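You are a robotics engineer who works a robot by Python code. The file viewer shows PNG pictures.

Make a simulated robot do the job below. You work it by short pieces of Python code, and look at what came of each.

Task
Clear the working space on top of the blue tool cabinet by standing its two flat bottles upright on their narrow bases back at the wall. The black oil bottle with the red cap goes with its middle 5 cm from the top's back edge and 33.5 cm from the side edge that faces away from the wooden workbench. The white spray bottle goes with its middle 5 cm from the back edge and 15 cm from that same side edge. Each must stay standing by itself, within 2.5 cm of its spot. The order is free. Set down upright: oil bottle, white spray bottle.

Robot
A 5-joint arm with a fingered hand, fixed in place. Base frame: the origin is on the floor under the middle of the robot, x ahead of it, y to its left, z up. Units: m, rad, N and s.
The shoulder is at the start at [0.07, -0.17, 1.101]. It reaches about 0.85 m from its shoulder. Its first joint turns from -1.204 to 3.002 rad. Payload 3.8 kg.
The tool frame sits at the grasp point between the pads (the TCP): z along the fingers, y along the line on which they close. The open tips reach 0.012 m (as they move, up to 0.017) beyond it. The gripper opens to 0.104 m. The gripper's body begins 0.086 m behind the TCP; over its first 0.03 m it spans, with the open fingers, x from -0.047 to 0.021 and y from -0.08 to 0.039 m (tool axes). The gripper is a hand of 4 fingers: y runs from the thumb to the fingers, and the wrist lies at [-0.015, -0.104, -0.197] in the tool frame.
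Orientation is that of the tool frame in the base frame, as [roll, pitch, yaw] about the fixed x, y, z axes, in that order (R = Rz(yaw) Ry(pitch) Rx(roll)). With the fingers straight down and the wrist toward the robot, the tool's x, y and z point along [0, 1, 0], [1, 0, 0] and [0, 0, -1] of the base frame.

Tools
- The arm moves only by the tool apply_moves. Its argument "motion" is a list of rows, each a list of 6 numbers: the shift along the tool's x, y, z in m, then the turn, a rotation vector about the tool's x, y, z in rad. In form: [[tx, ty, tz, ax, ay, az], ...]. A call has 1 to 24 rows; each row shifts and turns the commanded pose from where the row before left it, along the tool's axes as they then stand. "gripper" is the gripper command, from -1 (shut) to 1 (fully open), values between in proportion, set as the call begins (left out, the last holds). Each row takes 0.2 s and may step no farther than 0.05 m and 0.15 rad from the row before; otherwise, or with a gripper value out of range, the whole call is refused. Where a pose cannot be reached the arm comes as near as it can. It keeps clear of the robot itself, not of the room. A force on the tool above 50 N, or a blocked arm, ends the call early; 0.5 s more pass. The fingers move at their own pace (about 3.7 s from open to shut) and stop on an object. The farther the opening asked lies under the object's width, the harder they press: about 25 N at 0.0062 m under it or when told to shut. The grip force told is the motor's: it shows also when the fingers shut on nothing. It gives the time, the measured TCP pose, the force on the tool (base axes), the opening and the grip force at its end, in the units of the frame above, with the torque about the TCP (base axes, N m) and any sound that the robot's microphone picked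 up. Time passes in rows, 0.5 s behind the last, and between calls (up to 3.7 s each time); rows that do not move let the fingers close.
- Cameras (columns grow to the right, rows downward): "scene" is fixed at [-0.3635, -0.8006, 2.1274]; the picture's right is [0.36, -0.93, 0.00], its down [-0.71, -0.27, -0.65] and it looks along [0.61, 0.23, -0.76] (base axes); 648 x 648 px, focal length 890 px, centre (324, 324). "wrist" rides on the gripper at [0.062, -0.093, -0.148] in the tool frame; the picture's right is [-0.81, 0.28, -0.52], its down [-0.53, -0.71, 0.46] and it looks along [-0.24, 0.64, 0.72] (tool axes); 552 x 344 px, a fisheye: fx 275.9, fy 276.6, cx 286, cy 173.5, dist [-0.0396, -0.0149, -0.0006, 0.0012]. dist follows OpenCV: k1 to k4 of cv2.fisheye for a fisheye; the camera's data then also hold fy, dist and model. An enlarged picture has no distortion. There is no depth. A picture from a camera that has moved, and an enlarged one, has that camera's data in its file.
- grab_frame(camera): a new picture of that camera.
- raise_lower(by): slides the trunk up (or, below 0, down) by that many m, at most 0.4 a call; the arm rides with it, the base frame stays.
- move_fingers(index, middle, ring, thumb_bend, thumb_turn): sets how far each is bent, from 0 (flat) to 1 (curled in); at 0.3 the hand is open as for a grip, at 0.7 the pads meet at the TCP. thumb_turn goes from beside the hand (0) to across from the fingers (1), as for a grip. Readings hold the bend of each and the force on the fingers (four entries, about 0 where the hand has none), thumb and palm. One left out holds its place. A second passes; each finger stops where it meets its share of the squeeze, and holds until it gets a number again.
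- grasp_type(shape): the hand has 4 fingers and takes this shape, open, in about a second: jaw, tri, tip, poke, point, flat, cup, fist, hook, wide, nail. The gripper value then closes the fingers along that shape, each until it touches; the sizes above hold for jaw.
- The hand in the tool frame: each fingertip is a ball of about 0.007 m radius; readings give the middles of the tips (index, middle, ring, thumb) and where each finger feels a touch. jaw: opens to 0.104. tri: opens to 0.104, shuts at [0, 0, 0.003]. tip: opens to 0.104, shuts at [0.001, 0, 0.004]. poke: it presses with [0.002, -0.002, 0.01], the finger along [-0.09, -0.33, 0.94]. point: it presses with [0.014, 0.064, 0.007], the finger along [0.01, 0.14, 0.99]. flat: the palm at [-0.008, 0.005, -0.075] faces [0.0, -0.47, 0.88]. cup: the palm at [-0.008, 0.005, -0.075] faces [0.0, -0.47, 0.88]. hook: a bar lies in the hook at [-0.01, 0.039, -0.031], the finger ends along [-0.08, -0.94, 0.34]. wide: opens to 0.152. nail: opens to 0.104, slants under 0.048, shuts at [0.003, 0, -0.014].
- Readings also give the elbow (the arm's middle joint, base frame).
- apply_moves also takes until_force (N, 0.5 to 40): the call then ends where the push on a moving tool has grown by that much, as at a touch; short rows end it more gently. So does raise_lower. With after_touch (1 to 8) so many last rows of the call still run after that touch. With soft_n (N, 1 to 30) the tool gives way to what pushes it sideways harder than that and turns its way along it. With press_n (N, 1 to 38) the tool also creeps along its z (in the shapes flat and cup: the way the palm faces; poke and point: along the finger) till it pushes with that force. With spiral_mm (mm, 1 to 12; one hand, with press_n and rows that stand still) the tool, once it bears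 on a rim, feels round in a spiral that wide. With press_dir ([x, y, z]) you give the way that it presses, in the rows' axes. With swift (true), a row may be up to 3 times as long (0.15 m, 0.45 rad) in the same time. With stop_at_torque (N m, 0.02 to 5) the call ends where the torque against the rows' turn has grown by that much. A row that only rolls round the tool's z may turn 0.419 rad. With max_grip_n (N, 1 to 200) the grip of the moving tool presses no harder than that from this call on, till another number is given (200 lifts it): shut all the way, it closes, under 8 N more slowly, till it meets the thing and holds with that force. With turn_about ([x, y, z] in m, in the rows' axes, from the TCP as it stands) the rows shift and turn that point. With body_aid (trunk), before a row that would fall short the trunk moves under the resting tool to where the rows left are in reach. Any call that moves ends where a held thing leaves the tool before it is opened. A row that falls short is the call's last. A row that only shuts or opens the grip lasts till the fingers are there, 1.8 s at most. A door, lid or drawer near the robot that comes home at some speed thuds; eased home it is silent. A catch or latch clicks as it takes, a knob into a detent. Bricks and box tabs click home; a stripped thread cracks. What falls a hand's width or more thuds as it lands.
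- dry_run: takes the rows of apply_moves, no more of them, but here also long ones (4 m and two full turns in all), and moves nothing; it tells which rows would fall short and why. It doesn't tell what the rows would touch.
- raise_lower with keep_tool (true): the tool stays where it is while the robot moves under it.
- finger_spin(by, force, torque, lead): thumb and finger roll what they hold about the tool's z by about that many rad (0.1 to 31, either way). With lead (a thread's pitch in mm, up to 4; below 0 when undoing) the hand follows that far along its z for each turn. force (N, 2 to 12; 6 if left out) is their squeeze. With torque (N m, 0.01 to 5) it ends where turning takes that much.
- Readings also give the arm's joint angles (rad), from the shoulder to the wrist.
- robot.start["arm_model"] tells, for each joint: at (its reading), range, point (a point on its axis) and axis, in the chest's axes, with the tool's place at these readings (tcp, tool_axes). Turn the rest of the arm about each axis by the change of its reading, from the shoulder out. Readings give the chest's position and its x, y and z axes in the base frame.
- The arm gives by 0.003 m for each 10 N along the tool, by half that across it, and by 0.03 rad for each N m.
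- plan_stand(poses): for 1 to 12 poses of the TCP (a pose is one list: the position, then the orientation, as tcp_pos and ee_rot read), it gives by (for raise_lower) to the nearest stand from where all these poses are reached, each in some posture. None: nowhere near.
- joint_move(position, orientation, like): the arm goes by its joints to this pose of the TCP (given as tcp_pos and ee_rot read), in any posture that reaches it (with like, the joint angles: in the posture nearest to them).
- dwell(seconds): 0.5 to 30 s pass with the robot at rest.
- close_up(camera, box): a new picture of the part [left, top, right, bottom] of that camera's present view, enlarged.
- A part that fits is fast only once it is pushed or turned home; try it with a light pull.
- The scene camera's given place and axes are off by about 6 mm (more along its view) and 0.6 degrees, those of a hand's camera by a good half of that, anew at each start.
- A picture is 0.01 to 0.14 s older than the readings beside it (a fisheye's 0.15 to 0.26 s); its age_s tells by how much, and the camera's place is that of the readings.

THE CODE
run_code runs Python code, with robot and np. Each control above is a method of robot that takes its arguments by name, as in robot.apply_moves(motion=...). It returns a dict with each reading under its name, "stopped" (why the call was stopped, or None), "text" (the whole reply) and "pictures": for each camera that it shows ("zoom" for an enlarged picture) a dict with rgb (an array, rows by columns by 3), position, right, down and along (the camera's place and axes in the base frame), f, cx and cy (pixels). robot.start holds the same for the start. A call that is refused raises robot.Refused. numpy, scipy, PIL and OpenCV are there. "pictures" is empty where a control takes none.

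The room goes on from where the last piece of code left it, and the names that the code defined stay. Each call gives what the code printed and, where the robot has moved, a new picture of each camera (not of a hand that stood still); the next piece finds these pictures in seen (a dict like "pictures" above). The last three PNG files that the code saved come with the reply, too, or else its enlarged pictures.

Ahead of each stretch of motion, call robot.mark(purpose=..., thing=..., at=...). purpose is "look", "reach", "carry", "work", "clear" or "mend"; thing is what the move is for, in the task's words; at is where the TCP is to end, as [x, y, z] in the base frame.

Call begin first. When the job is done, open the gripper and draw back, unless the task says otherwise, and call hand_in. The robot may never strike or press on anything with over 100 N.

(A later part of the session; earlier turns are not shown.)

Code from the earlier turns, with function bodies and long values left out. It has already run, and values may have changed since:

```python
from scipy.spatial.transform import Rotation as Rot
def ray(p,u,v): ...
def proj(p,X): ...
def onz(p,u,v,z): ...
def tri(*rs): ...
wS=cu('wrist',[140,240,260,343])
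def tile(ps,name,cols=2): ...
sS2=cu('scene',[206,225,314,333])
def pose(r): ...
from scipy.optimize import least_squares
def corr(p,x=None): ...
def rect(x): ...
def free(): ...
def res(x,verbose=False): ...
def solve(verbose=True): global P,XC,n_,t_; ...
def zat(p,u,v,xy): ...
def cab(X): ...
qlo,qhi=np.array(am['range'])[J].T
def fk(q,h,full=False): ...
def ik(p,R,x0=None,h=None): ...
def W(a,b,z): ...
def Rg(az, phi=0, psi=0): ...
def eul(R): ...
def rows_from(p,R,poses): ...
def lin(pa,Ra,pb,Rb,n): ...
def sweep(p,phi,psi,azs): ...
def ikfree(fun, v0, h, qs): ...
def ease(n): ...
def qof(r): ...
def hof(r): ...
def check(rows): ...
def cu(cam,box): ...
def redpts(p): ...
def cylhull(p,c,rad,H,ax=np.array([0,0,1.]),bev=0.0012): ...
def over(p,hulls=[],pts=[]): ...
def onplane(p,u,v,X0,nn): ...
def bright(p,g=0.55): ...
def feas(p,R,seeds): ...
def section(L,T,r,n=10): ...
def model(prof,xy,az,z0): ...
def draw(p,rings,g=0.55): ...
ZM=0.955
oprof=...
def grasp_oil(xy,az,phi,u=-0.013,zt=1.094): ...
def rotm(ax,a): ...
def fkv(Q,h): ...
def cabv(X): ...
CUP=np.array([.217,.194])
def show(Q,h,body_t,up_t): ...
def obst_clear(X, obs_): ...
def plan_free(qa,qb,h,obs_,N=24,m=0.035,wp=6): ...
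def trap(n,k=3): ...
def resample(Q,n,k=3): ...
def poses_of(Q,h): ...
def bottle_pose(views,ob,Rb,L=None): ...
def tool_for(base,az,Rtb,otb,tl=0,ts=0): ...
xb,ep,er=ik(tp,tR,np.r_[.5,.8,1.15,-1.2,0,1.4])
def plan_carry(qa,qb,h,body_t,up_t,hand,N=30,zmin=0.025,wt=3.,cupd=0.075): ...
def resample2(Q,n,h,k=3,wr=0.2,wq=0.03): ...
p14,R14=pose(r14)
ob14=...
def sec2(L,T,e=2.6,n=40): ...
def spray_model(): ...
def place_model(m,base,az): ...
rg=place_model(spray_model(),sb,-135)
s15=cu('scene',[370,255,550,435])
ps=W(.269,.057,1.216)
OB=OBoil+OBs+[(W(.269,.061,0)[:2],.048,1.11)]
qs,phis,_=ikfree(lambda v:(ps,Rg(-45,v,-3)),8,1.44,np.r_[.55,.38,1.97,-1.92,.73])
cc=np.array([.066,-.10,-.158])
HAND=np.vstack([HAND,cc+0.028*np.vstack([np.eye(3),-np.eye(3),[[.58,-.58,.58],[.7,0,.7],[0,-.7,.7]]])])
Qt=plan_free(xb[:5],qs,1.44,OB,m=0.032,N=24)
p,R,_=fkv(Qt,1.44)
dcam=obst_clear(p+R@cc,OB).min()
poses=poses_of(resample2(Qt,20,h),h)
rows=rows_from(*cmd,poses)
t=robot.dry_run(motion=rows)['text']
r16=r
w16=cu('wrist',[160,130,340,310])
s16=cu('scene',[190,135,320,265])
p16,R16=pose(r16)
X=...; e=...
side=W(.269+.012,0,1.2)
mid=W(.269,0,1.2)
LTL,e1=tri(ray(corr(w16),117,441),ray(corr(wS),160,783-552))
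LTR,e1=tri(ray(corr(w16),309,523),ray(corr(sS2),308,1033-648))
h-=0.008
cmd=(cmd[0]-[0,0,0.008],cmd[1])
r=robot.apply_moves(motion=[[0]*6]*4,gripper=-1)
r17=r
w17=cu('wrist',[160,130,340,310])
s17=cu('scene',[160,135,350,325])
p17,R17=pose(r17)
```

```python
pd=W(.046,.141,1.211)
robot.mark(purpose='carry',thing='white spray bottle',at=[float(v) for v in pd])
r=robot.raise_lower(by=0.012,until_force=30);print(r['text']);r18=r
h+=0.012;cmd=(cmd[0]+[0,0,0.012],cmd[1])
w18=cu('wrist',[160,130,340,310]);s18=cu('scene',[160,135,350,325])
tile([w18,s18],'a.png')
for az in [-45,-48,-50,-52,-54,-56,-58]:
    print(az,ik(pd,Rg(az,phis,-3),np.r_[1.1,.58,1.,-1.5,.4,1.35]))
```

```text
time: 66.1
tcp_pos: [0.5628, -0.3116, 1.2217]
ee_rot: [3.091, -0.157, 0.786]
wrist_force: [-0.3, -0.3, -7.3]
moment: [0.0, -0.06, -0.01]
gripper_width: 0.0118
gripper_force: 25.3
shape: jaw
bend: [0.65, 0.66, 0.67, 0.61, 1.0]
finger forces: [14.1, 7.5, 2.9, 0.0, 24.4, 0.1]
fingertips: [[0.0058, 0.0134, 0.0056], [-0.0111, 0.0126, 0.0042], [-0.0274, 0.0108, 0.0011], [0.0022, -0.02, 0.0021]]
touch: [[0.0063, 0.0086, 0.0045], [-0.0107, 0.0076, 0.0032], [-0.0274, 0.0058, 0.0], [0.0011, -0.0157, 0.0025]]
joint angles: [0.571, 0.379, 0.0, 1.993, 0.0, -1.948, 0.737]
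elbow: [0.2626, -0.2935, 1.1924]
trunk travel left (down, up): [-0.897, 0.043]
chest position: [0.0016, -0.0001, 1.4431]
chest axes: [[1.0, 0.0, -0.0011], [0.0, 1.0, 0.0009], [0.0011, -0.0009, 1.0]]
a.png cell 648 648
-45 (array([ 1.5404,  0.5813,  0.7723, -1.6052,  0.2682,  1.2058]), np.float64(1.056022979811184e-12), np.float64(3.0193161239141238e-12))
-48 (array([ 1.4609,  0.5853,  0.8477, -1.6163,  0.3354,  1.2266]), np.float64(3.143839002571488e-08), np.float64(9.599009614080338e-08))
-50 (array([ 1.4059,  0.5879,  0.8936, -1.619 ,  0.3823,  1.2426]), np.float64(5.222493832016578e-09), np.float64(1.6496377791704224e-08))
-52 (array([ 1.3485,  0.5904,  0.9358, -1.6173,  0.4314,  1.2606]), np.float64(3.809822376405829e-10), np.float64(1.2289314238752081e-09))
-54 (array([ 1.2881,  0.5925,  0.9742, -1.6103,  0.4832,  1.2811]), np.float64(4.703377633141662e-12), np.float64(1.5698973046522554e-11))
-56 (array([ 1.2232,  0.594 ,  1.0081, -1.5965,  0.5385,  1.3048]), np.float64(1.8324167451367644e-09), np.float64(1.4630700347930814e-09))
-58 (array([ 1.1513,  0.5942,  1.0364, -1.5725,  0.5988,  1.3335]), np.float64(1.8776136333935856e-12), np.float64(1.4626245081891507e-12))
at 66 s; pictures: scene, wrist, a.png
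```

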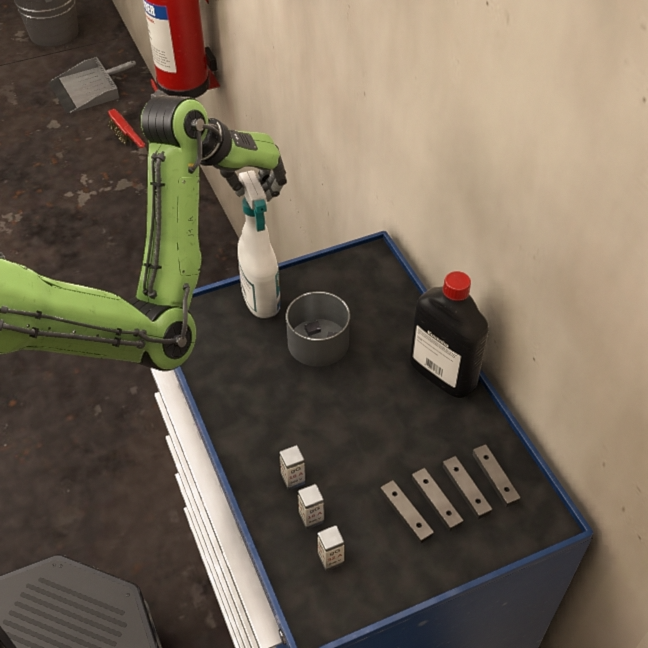

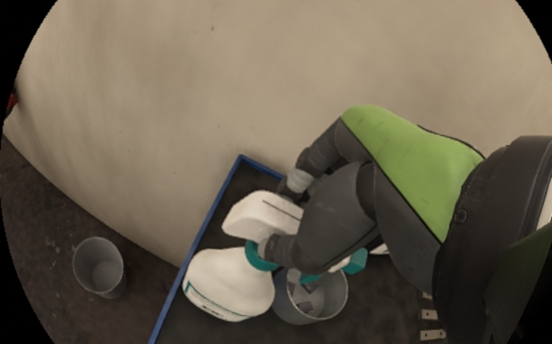

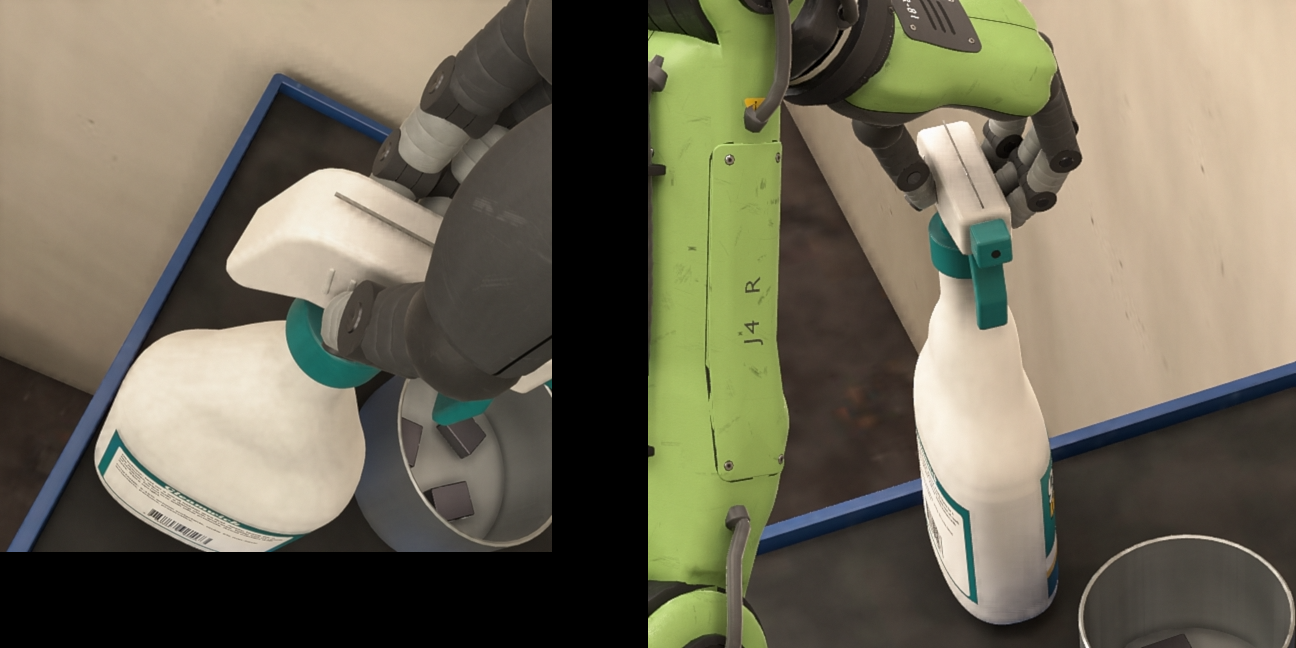

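```python
sb=W(.270,.059,ZM);Rs0=Rot.from_euler('z',-135.5,degrees=True).as_matrix()
Rts=R17.T@Rs0;ots=R17.T@(sb-p17)
sB_=np.vstack([np.c_[sec2(.05,.028,2.6,16),np.full(16,z)] for z in (0,.06,.12)]+[[[.062,0,.265],[-.038,0,.25]]])
sbody_t=sB_@Rts.T+ots;sup_t=Rts[:,2]
tp,tR=tool_for(W(.047,.1425,ZM),-147.5,Rts,ots)
xs,ep,er=ik(tp,tR,np.r_[1.2,.59,1.,-1.58,.55,1.32]);print(xs,ep,er)
hand_s=np.array([[.016,.05,-.035],[-.011,.056,-.035],[-.036,.054,-.035],[-.047,.04,-.09],[.022,.04,-.09],[.02,.045,-.07],[-.04,.045,-.07]])
print('hand a',cabv(tp+hand_s@tR.T)[:,0])
N=24;ramp=np.minimum(1,np.arange(N+1)/6)
def unpack(x): return np.vstack([qs,x.reshape(-1,5),xs[:5]])
def f(x):
    Q=unpack(x);p,R,_=fkv(Q,h);B=cabv(p[:,None]+np.einsum('nij,kj->nki',R,sbody_t));up=R@sup_t;dq=np.diff(Q,axis=0)
    return np.concatenate([dq.ravel(),np.diff(dq,axis=0).ravel()*3,np.diff(p,axis=0).ravel()*10,np.diff(p,2,axis=0).ravel()*40,up[:,:2].ravel()*8,
      30*np.maximum(0,ZM+0.01+0.025*ramp-B[...,2].min(1)),30*np.maximum(0,0.082-np.linalg.norm(B[:,:48,:2]-CUP,axis=2).min(1))])
o=least_squares(f,np.linspace(qs,xs[:5],N+1)[1:-1].ravel(),bounds=(np.tile(qlo+.02,N-1),np.tile(qhi-.02,N-1)),max_nfev=80)
Qs=unpack(o.x);show(Qs,h,sbody_t,sup_t)
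poses=poses_of(resample2(Qs,20,h,k=5),h);rows=rows_from(*cmd,poses);check(rows)
```

```text
[ 1.1991  0.5932  1.0048 -1.5768  0.5616  1.318 ] 1.763211034853075e-13 3.354499946300497e-13
hand a [-0.0051 -0.0055  0.0016  0.0221  0.0079  0.0018  0.0141]
[ 0.56  0.38  1.99 -1.94  0.74] [0.269 0.057 1.22 ] az -45 tilt 0.1 low 0.009 amin 0.243 cup 0.041
[ 0.59  0.39  1.96 -1.93  0.75] [0.258 0.057 1.225] az -46 tilt 0.0 low 0.014 amin 0.233 cup 0.036
[ 0.62  0.4   1.92 -1.93  0.75] [0.248 0.057 1.231] az -47 tilt 0.0 low 0.019 amin 0.223 cup 0.031
[ 0.64  0.4   1.88 -1.92  0.75] [0.237 0.057 1.236] az -48 tilt 0.0 low 0.024 amin 0.212 cup 0.027
[ 0.67  0.41  1.84 -1.91  0.74] [0.227 0.058 1.241] az -49 tilt 0.0 low 0.029 amin 0.202 cup 0.024
[ 0.7   0.42  1.8  -1.9   0.74] [0.217 0.059 1.246] az -49 tilt 0.0 low 0.034 amin 0.191 cup 0.022
[ 0.72  0.43  1.76 -1.89  0.74] [0.206 0.06  1.251] az -50 tilt 0.0 low 0.039 amin 0.181 cup 0.02
[ 0.75  0.43  1.72 -1.87  0.74] [0.196 0.061 1.256] az -51 tilt 0.0 low 0.044 amin 0.17 cup 0.02
[ 0.78  0.44  1.69 -1.86  0.73] [0.186 0.064 1.261] az -52 tilt 0.0 low 0.049 amin 0.16 cup 0.02
[ 0.8   0.45  1.65 -1.85  0.73] [0.176 0.066 1.266] az -52 tilt 0.0 low 0.054 amin 0.15 cup 0.02
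[ 0.83  0.46  1.61 -1.84  0.73] [0.167 0.07  1.271] az -53 tilt 0.0 low 0.059 amin 0.14 cup 0.022
[ 0.85  0.47  1.57 -1.82  0.72] [0.157 0.074 1.275] az -54 tilt 0.0 low 0.064 amin 0.13 cup 0.024
[ 0.87  0.48  1.53 -1.81  0.72] [0.148 0.078 1.28 ] az -54 tilt 0.0 low 0.069 amin 0.12 cup 0.027
[ 0.9   0.49  1.49 -1.8   0.71] [0.138 0.082 1.285] az -55 tilt 0.0 low 0.074 amin 0.111 cup 0.031
[ 0.92  0.5   1.45 -1.78  0.71] [0.129 0.087 1.29 ] az -56 tilt 0.0 low 0.079 amin 0.101 cup 0.036
[ 0.95  0.51  1.41 -1.77  0.7 ] [0.12  0.091 1.295] az -56 tilt 0.0 low 0.084 amin 0.092 cup 0.041
[ 0.97  0.52  1.37 -1.75  0.69] [0.111 0.096 1.3  ] az -57 tilt 0.0 low 0.088 amin 0.083 cup 0.046
[ 1.    0.53  1.33 -1.73  0.68] [0.102 0.102 1.305] az -57 tilt 0.0 low 0.093 amin 0.074 cup 0.051
[ 1.03  0.54  1.29 -1.71  0.67] [0.093 0.107 1.309] az -57 tilt 0.0 low 0.098 amin 0.065 cup 0.056
[ 1.05  0.55  1.24 -1.69  0.65] [0.085 0.112 1.314] az -57 tilt 0.0 low 0.103 amin 0.057 cup 0.061
[ 1.08  0.56  1.2  -1.67  0.64] [0.076 0.118 1.319] az -58 tilt 0.0 low 0.108 amin 0.048 cup 0.066
[ 1.11  0.57  1.15 -1.65  0.62] [0.068 0.123 1.324] az -58 tilt 0.0 low 0.112 amin 0.04 cup 0.072
[ 1.14  0.58  1.11 -1.63  0.6 ] [0.06  0.129 1.328] az -58 tilt 0.0 low 0.117 amin 0.032 cup 0.078
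[ 1.17  0.59  1.06 -1.6   0.58] [0.052 0.135 1.333] az -57 tilt 0.0 low 0.121 amin 0.024 cup 0.085
[ 1.2   0.59  1.   -1.58  0.56] [0.044 0.141 1.337] az -57 tilt 0.0 low 0.126 amin 0.016 cup 0.092
rows 20 max step 0.0178 0.019
every row is in reach
fingertips at the last pose, as now bent (base frame): [[0.676, -0.536, 1.337], [0.661, -0.545, 1.335], [0.646, -0.553, 1.335], [0.654, -0.511, 1.336]]
at 66 s; pictures: scene, wrist
```

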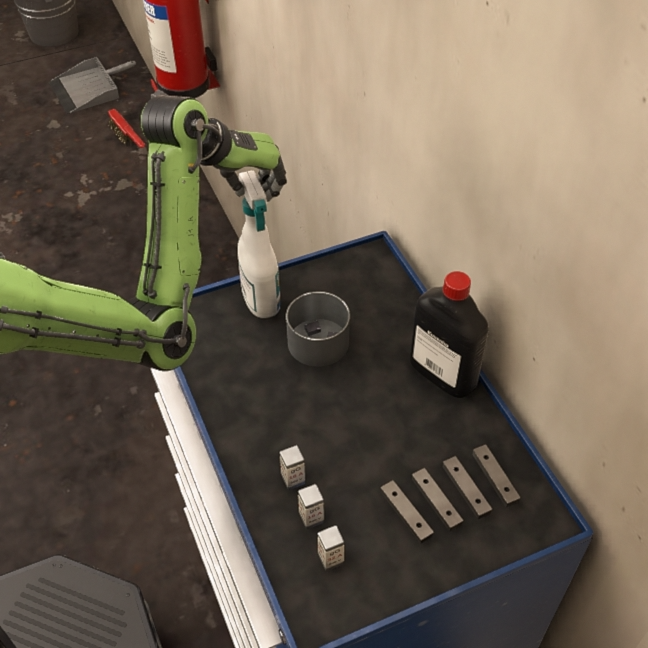

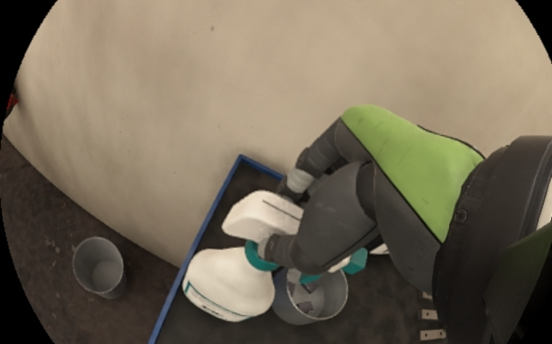

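```python
p18,R18=pose(r18)
kn=np.array([R18.T@(onplane(s18,u,v,p18+R18[:,0]*x,R18[:,0])-p18) for u,v,x in [(434,158,-.028),(431,130,-.011),(412,75,-.028)]])
print(kn,cabv(tp+kn@tR.T)[:,0])
print('wall',cab(onz(corr(w18),0,358,0)),cab(onz(corr(w18),88,397,0)))
assert cabv(tp+kn@tR.T)[:,0].min()>-0.009
r=robot.apply_moves(motion=rows);print(r['text']);r19=r;cmd=poses[-1];print(cmd[0],eul(cmd[1]))
w19=cu('wrist',[160,130,340,310]);s19=cu('scene',[310,110,520,320])
p19,R19=pose(r19);print('base',cab(p19+R19@ots))
tile([w19,s19],'a.png')
```

```text
[[-0.028   0.0476 -0.0205]
 [-0.011   0.0529 -0.0186]
 [-0.028   0.0388 -0.0794]] [ 0.0051 -0.0038  0.0185]
wall [-0.0181 -0.2349  0.    ] [-0.0149 -0.0732  0.    ]
time: 71.2
tcp_pos: [0.6628, -0.5294, 1.34]
ee_rot: [3.095, -0.165, 0.578]
wrist_force: [-0.6, 0.6, -8.1]
moment: [0.02, -0.04, 0.0]
gripper_width: 0.0118
gripper_force: 24.3
shape: jaw
bend: [0.65, 0.66, 0.67, 0.61, 1.0]
finger forces: [14.0, 8.0, 3.6, 0.0, 25.6, 0.0]
fingertips: [[0.0062, 0.0131, 0.0041], [-0.0118, 0.0114, 0.0037], [-0.0274, 0.0119, 0.0005], [0.0014, -0.0203, 0.0034]]
touch: [[0.0058, 0.0084, 0.0042], [-0.011, 0.0079, 0.004], [-0.0268, 0.0073, 0.0008], [0.0, -0.0165, 0.0026]]
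joint angles: [1.208, 0.59, 0.0, 1.007, 0.0, -1.585, 0.564]
elbow: [0.3421, -0.3611, 1.3683]
joints allow a turn about the tool's z of: [0.0, 0.0]
trunk travel left (down, up): [-0.897, 0.043]
chest position: [0.0017, -0.0004, 1.4431]
chest axes: [[1.0, 0.0, -0.0011], [0.0, 1.0, 0.0011], [0.0011, -0.0011, 1.0]]
[ 0.6612 -0.5289  1.3374] [ 3.091  -0.159   0.5796]
base [0.0462 0.14   1.0836]
a.png cell 648 648
at 71 s; pictures: scene, wrist, a.png
```

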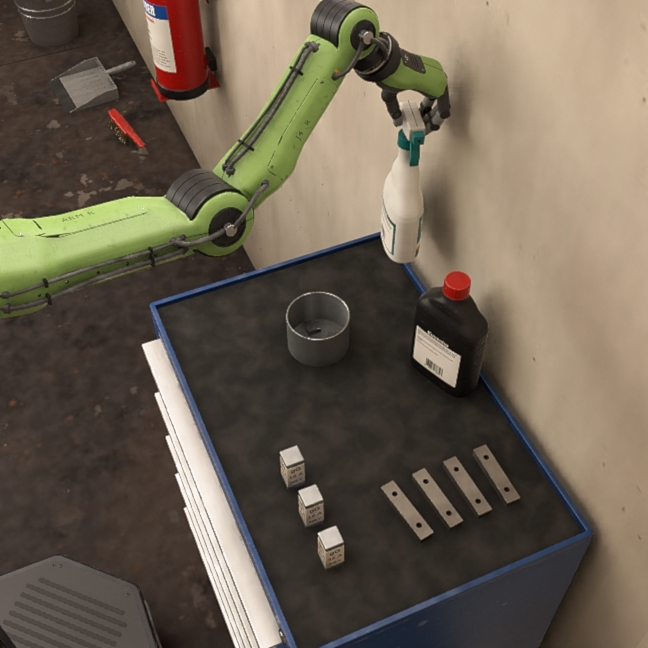

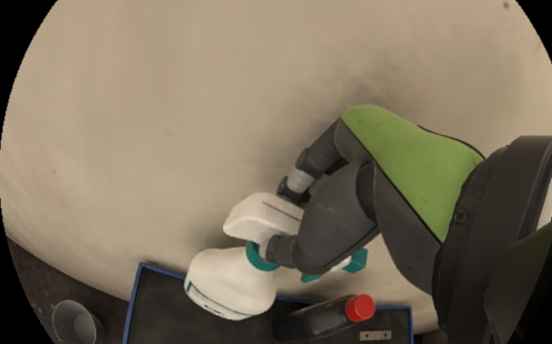

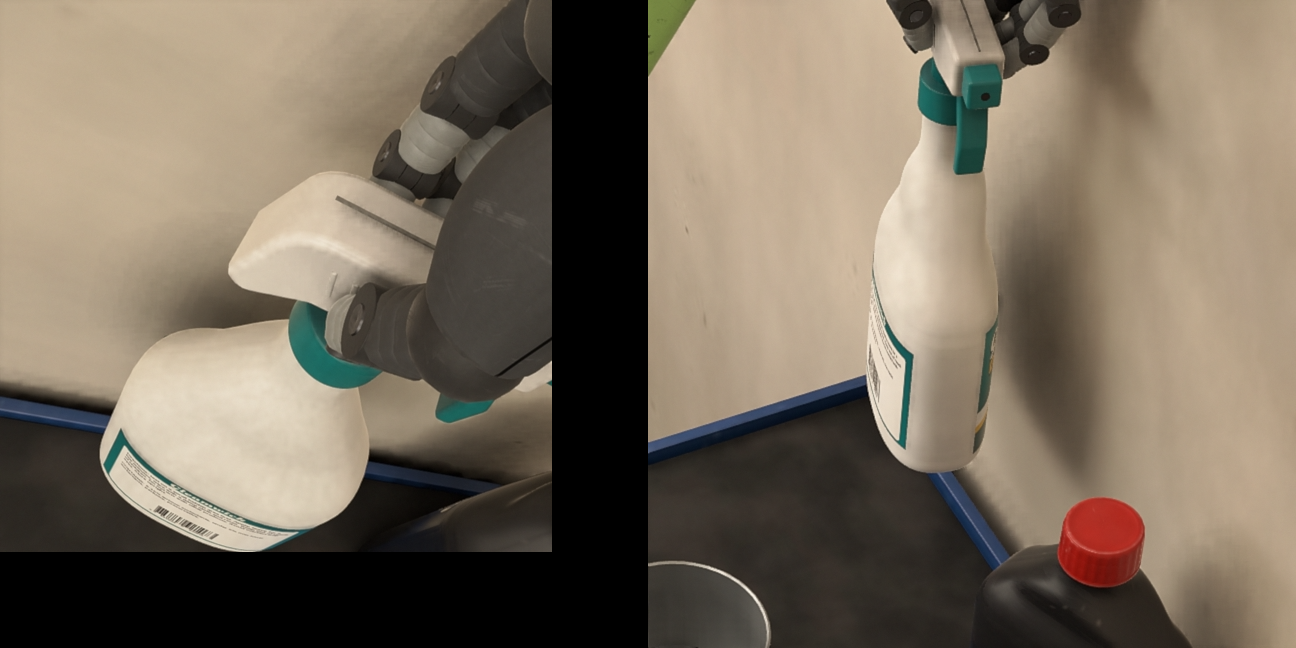

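```python
robot.mark(purpose='carry',thing='white spray bottle',at=[float(p19[0]),float(p19[1]),1.211])
r=robot.raise_lower(by=-0.133,until_force=7);print(r['text']);r20=r
w20=cu('wrist',[160,130,340,310]);s20=cu('scene',[300,130,510,340])
p20,R20=pose(r20);print('base',cab(p20+R20@ots),'up',R20@sup_t)
tile([w20,s20],'a.png')
```

```text
time: 80.0
tcp_pos: [0.6627, -0.5286, 1.2119]
ee_rot: [3.095, -0.164, 0.579]
wrist_force: [0.9, -0.1, -4.2]
moment: [-0.06, 0.0, 0.02]
gripper_width: 0.0114
gripper_force: 25.0
shape: jaw
bend: [0.65, 0.67, 0.67, 0.61, 1.0]
finger forces: [16.8, 7.8, 1.9, 0.1, 25.4, 0.0]
fingertips: [[0.0006, 0.0121, 0.0041], [-0.0125, 0.012, 0.0028], [-0.0287, 0.0115, 0.0013], [-0.0014, -0.0206, 0.0023]]
touch: [[0.0014, 0.0093, 0.0044], [-0.0111, 0.0069, 0.0027], [-0.028, 0.0056, 0.0011], [-0.0018, -0.0161, 0.0033]]
joint angles: [1.211, 0.592, 0.0, 1.007, 0.0, -1.59, 0.56]
elbow: [0.3453, -0.361, 1.2437]
trunk travel left (down, up): [-0.767, 0.173]
chest position: [0.0019, -0.0013, 1.3149]
chest axes: [[1.0, 0.0, -0.001], [0.0, 1.0, 0.001], [0.001, -0.001, 1.0]]
stopped: the force on the tool changed by as much as was asked; the commanded pose is now the measured one
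base [0.0469 0.1397 0.9555] up [-0.002 -0.006  1.   ]
a.png cell 648 648
at 80 s; pictures: scene, wrist, a.png
```

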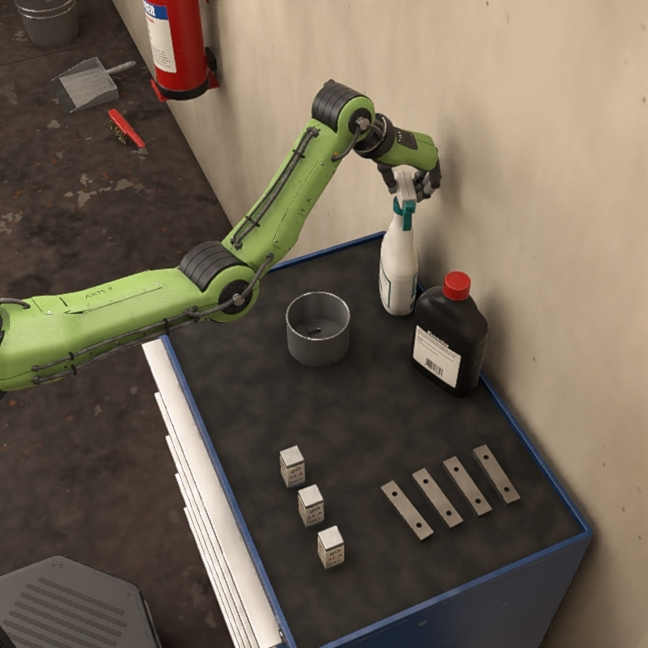

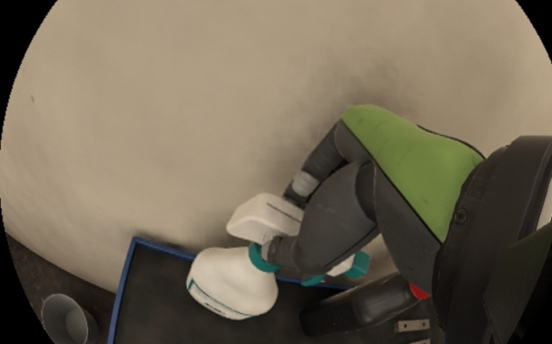

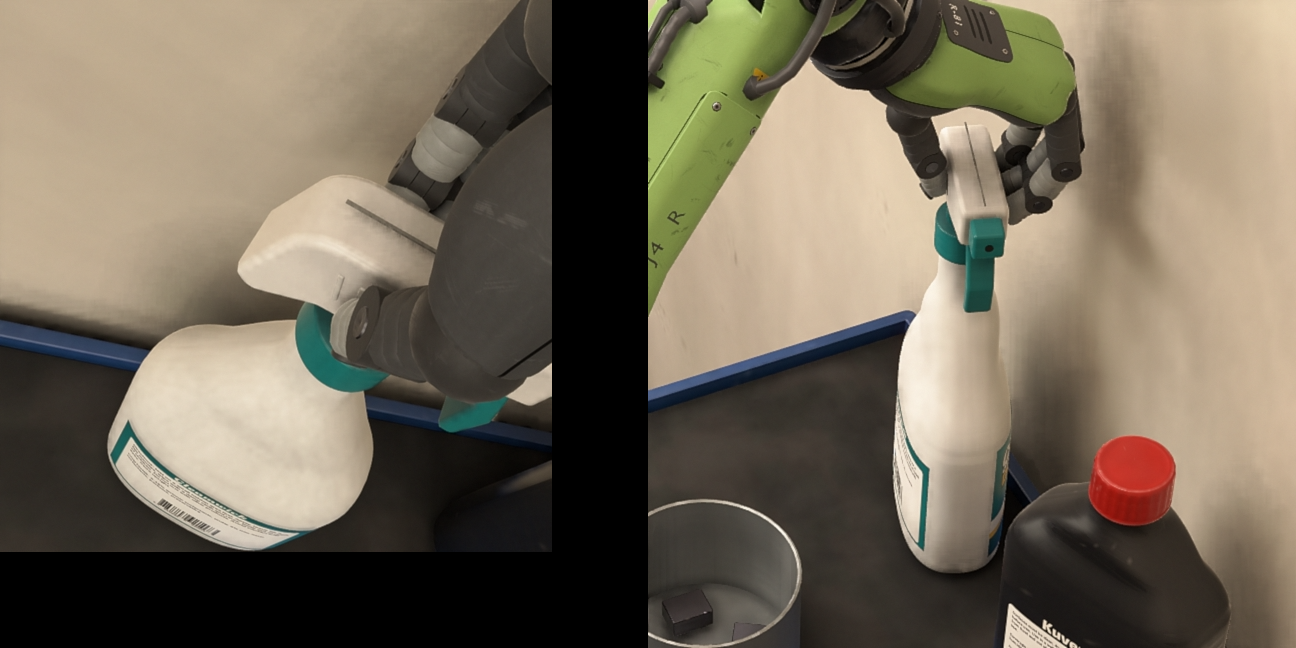

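```python
robot.mark(purpose='clear',thing='white spray bottle',at=[float(p20[0]),float(p20[1]),1.33])
r=robot.apply_moves(motion=[[0]*6],gripper=-0.19);print(r['text']);r21=r
w21=cu('wrist',[160,130,340,310]);s21=cu('scene',[300,130,510,340])
tile([w21,s21],'a.png')
p21,R21=pose(r21);print(cabv(p21+np.array(r21['fingertips'])@R21.T))
```

```text
time: 82.0
tcp_pos: [0.6613, -0.5276, 1.2119]
ee_rot: [3.095, -0.164, 0.578]
wrist_force: [-0.4, -0.1, -1.1]
mean force: [0.23, -0.09, -0.44]
moment: [0.02, -0.01, 0.0]
gripper_width: 0.0424
gripper_force: 0.1
shape: jaw
bend: [0.54, 0.54, 0.54, 0.54, 1.0]
finger forces: [0.0, 0.0, 0.0, 0.0, 0.0, 0.0]
fingertips: [[0.0057, 0.0285, 0.0045], [-0.011, 0.0281, 0.0042], [-0.0284, 0.0283, 0.0001], [0.0, -0.0286, 0.0032]]
joint angles: [1.211, 0.592, 0.0, 0.998, 0.0, -1.58, 0.56]
elbow: [0.3453, -0.361, 1.2437]
joints allow a turn about the tool's z of: [0.0, 0.0]
trunk travel left (down, up): [-0.767, 0.173]
chest position: [0.0007, -0.0014, 1.3146]
chest axes: [[1.0, 0.0, -0.0001], [0.0, 1.0, 0.0003], [0.0001, -0.0003, 1.0]]
a.png cell 648 648
[[0.0156 0.1395 1.2097]
 [0.0194 0.1556 1.2073]
 [0.0231 0.173  1.2085]
 [0.0725 0.1328 1.2074]]
at 82 s; pictures: scene, wrist, a.png
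```

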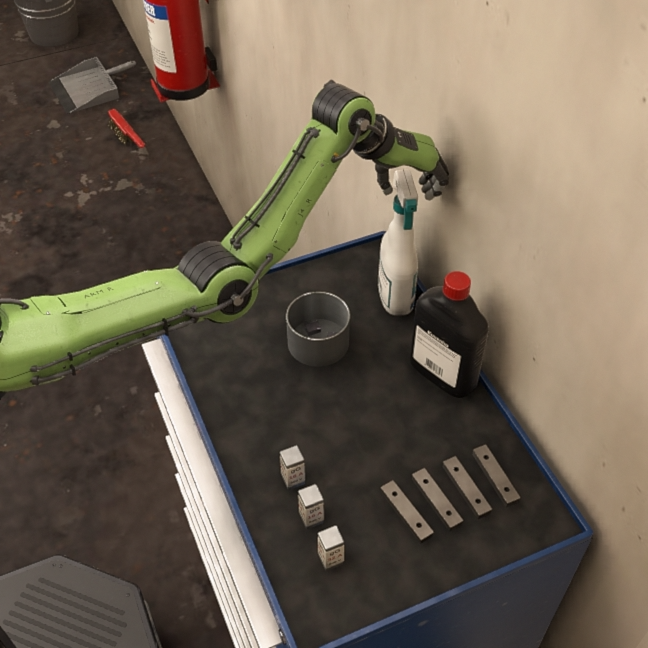

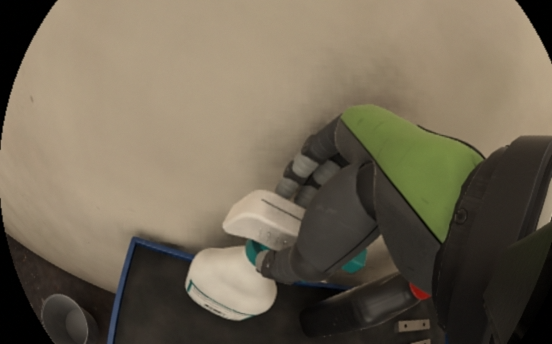

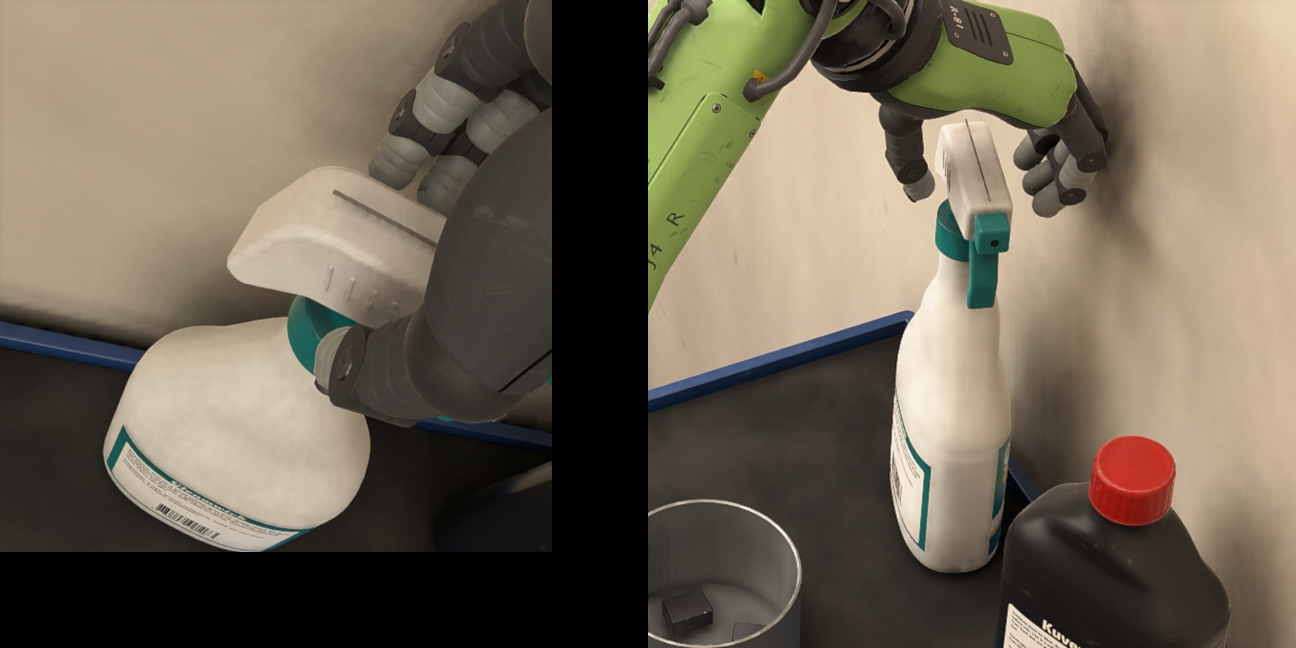

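```python
h=1.315+0.09
pe=W(.17,.135,1.32)
qe,v,e=ikfree(lambda v:(pe,Rg(v,phis,-8)),-45,h,np.r_[1.2,.5,1.3,-1.9,.4]);print(qe,v,e)
pe=fk(qe,h)[0];print(cab(pe))
robot.mark(purpose='clear',thing='white spray bottle',at=[float(x) for x in pe])
r=robot.raise_lower(by=0.09);print(r['tcp_pos'],r['stopped'],r['wrist_force']);assert r['stopped'] is None and r['tcp_pos'][2]>1.29
poses=poses_of(qof(r)+np.outer(trap(8,2),qe-qof(r)),hof(r));print(cabv(np.array([p for p,_ in poses])))
rows=rows_from(*pose(r),poses)
t=robot.dry_run(motion=rows)['text'];print(t);assert t.startswith('every') and min(p[2] for p,_ in poses)>1.27
r=robot.apply_moves(motion=rows,gripper=1);print(r['text']);r22=r
```

```text
[ 0.9202  0.5952  1.7405 -2.0071  0.7104] -57.50946255227975 0.004144179560246456
[0.1669 0.1336 1.3188]
[0.6616, -0.5294, 1.3002] None [0.1, 0.6, -0.3]
[[0.0498 0.1391 1.3029]
 [0.0618 0.1378 1.3076]
 [0.0785 0.1363 1.3124]
 [0.097  0.1349 1.316 ]
 [0.1172 0.1338 1.3183]
 [0.139  0.1333 1.3193]
 [0.1574 0.1334 1.3192]
 [0.1669 0.1336 1.3188]]
every row is in reach
fingertips at the last pose, as now bent (base frame): [[0.6, -0.458, 1.321], [0.585, -0.467, 1.318], [0.57, -0.476, 1.32], [0.565, -0.413, 1.313]]
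time: 85.7
tcp_pos: [0.5785, -0.4382, 1.3195]
ee_rot: [2.992, -0.158, 0.57]
wrist_force: [0.1, 0.2, -0.1]
moment: [0.01, 0.02, 0.02]
gripper_width: 0.1016
gripper_force: 0.0
shape: jaw
bend: [0.31, 0.3, 0.3, 0.3, 0.97]
finger forces: [0.1, 0.1, 0.0, 0.0, 0.0, 0.0]
fingertips: [[0.0065, 0.0584, 0.0032], [-0.0111, 0.0586, 0.0037], [-0.0278, 0.0594, 0.0014], [0.0003, -0.0601, 0.002]]
joint angles: [0.923, 0.595, 0.0, 1.744, 0.0, -2.009, 0.709]
elbow: [0.3091, -0.3601, 1.2585]
joints allow a turn about the tool's z of: [0.0, 0.0]
trunk travel left (down, up): [-0.857, 0.083]
chest position: [-0.0002, 0.0004, 1.405]
chest axes: [[1.0, 0.0, -0.0001], [0.0, 1.0, 0.0002], [0.0001, -0.0002, 1.0]]
at 86 s; pictures: scene, wrist
```

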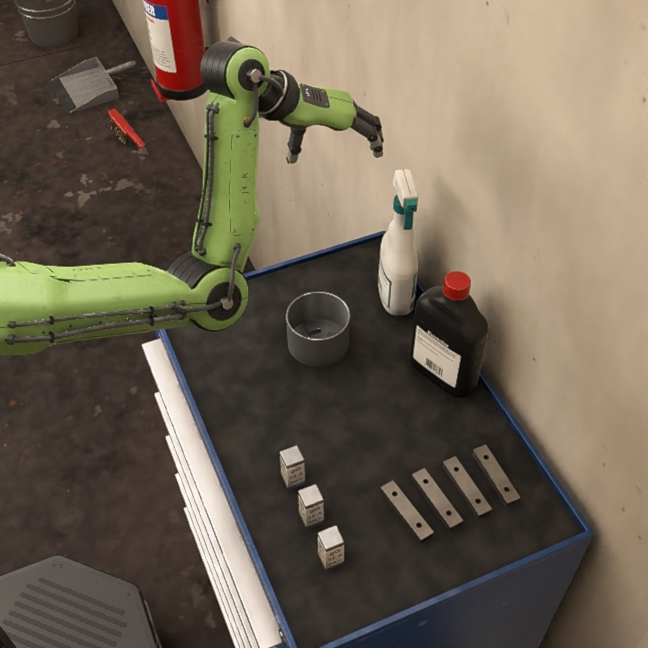

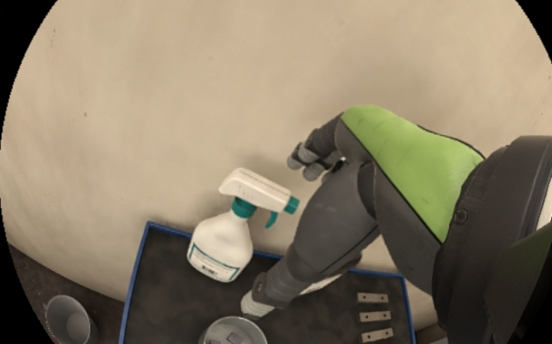

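```python
sF=cu('scene',[290,160,540,410]);wF=cu('wrist',[135,150,315,330])
fo=model(oprof,ob14[:2],-112.3,ZM);fs=place_model(spray_model(),W(.047,.140,ZM),-146)
rim=[np.array([P['A'],P['B'],P['C'],P['D']])]
tile([draw(sF,[fo[0],fo[-1],fs[0],fs[1]]+rim,.8),draw(wF,[fs[0],fs[1]]+rim,.8),sF,wF],'a.png')
c=cab(onz(corr(s15),962-648,89,1.1855));print('oil cap from outer edges',c[:2]+0.008)
X0,e=tri(ray(corr(w21),333,191),ray(corr(s21),966-648,119));X1=onz(corr(s21),987-648,200,X0[2]+0.0035)
d=X1-X0;d[2]=0;d/=np.linalg.norm(d);print('spray middle from outer edges',cab(X0+d*0.0235)[:2]+0.008,X0[2],e)
```

```text
a.png cell 648 648
oil cap from outer edges [0.0614 0.3357]
spray middle from outer edges [0.0552 0.1498] 1.2276842197225275 [0.0014077235273367056, 0.0014077235273366776]
at 86 s; pictures: a.png
```

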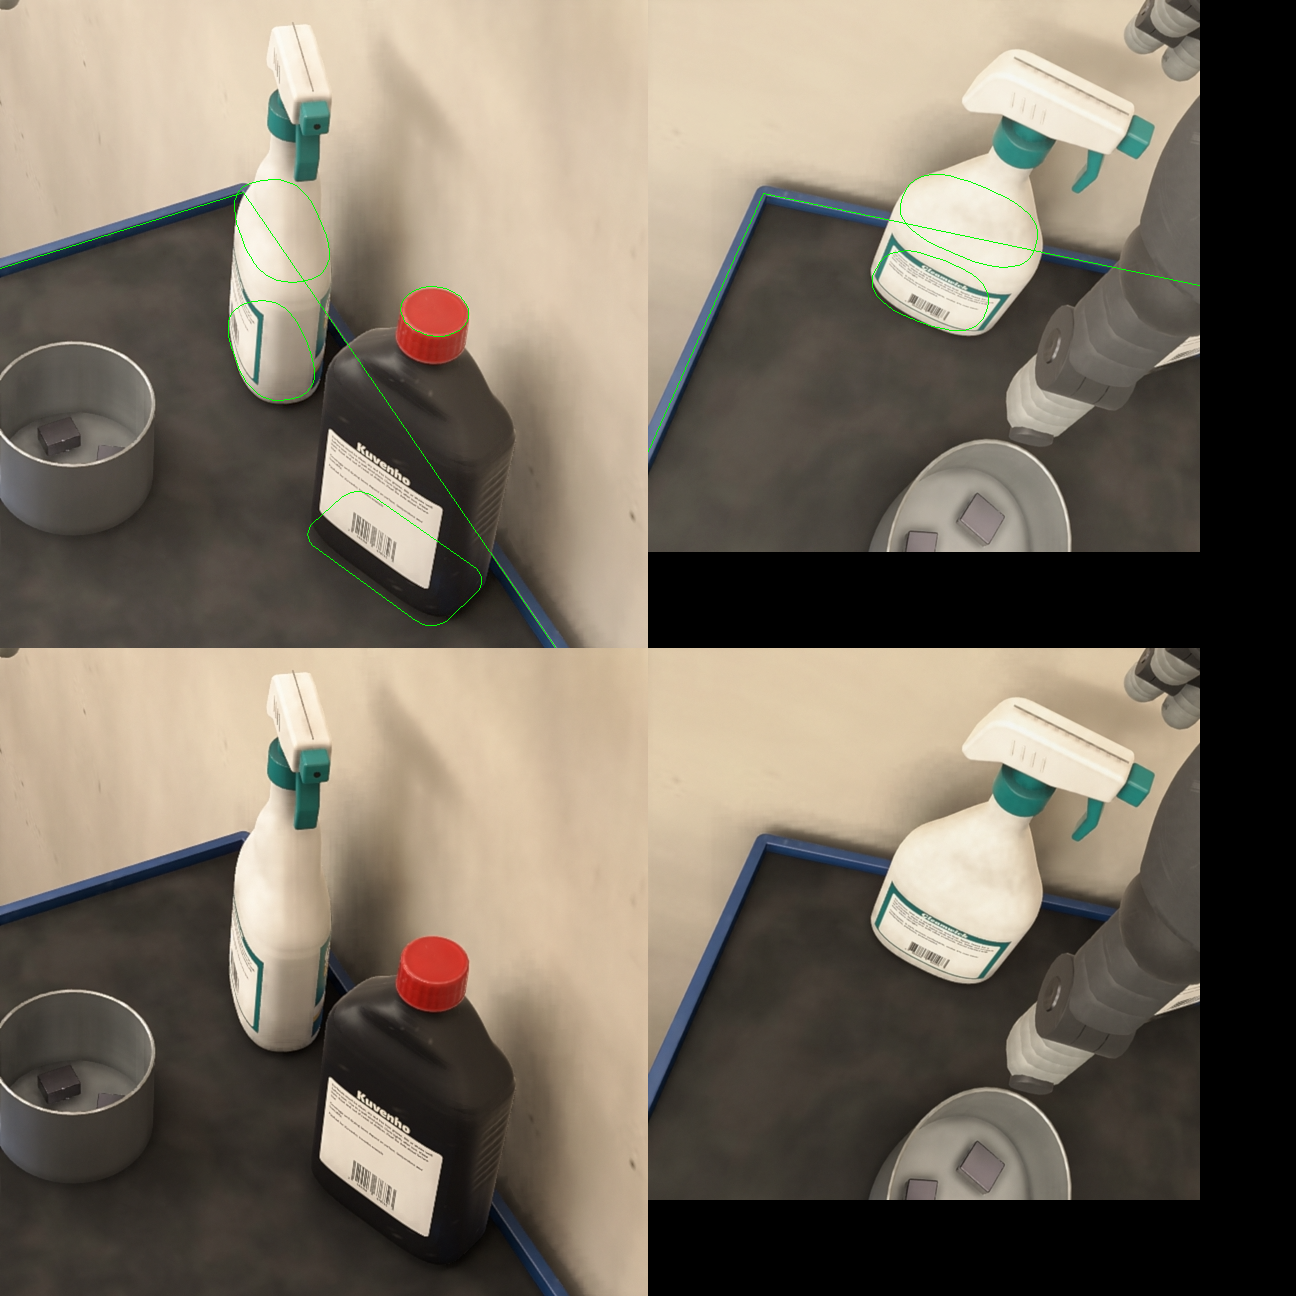

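Request:
hand_in()

```text
Handed in.
```

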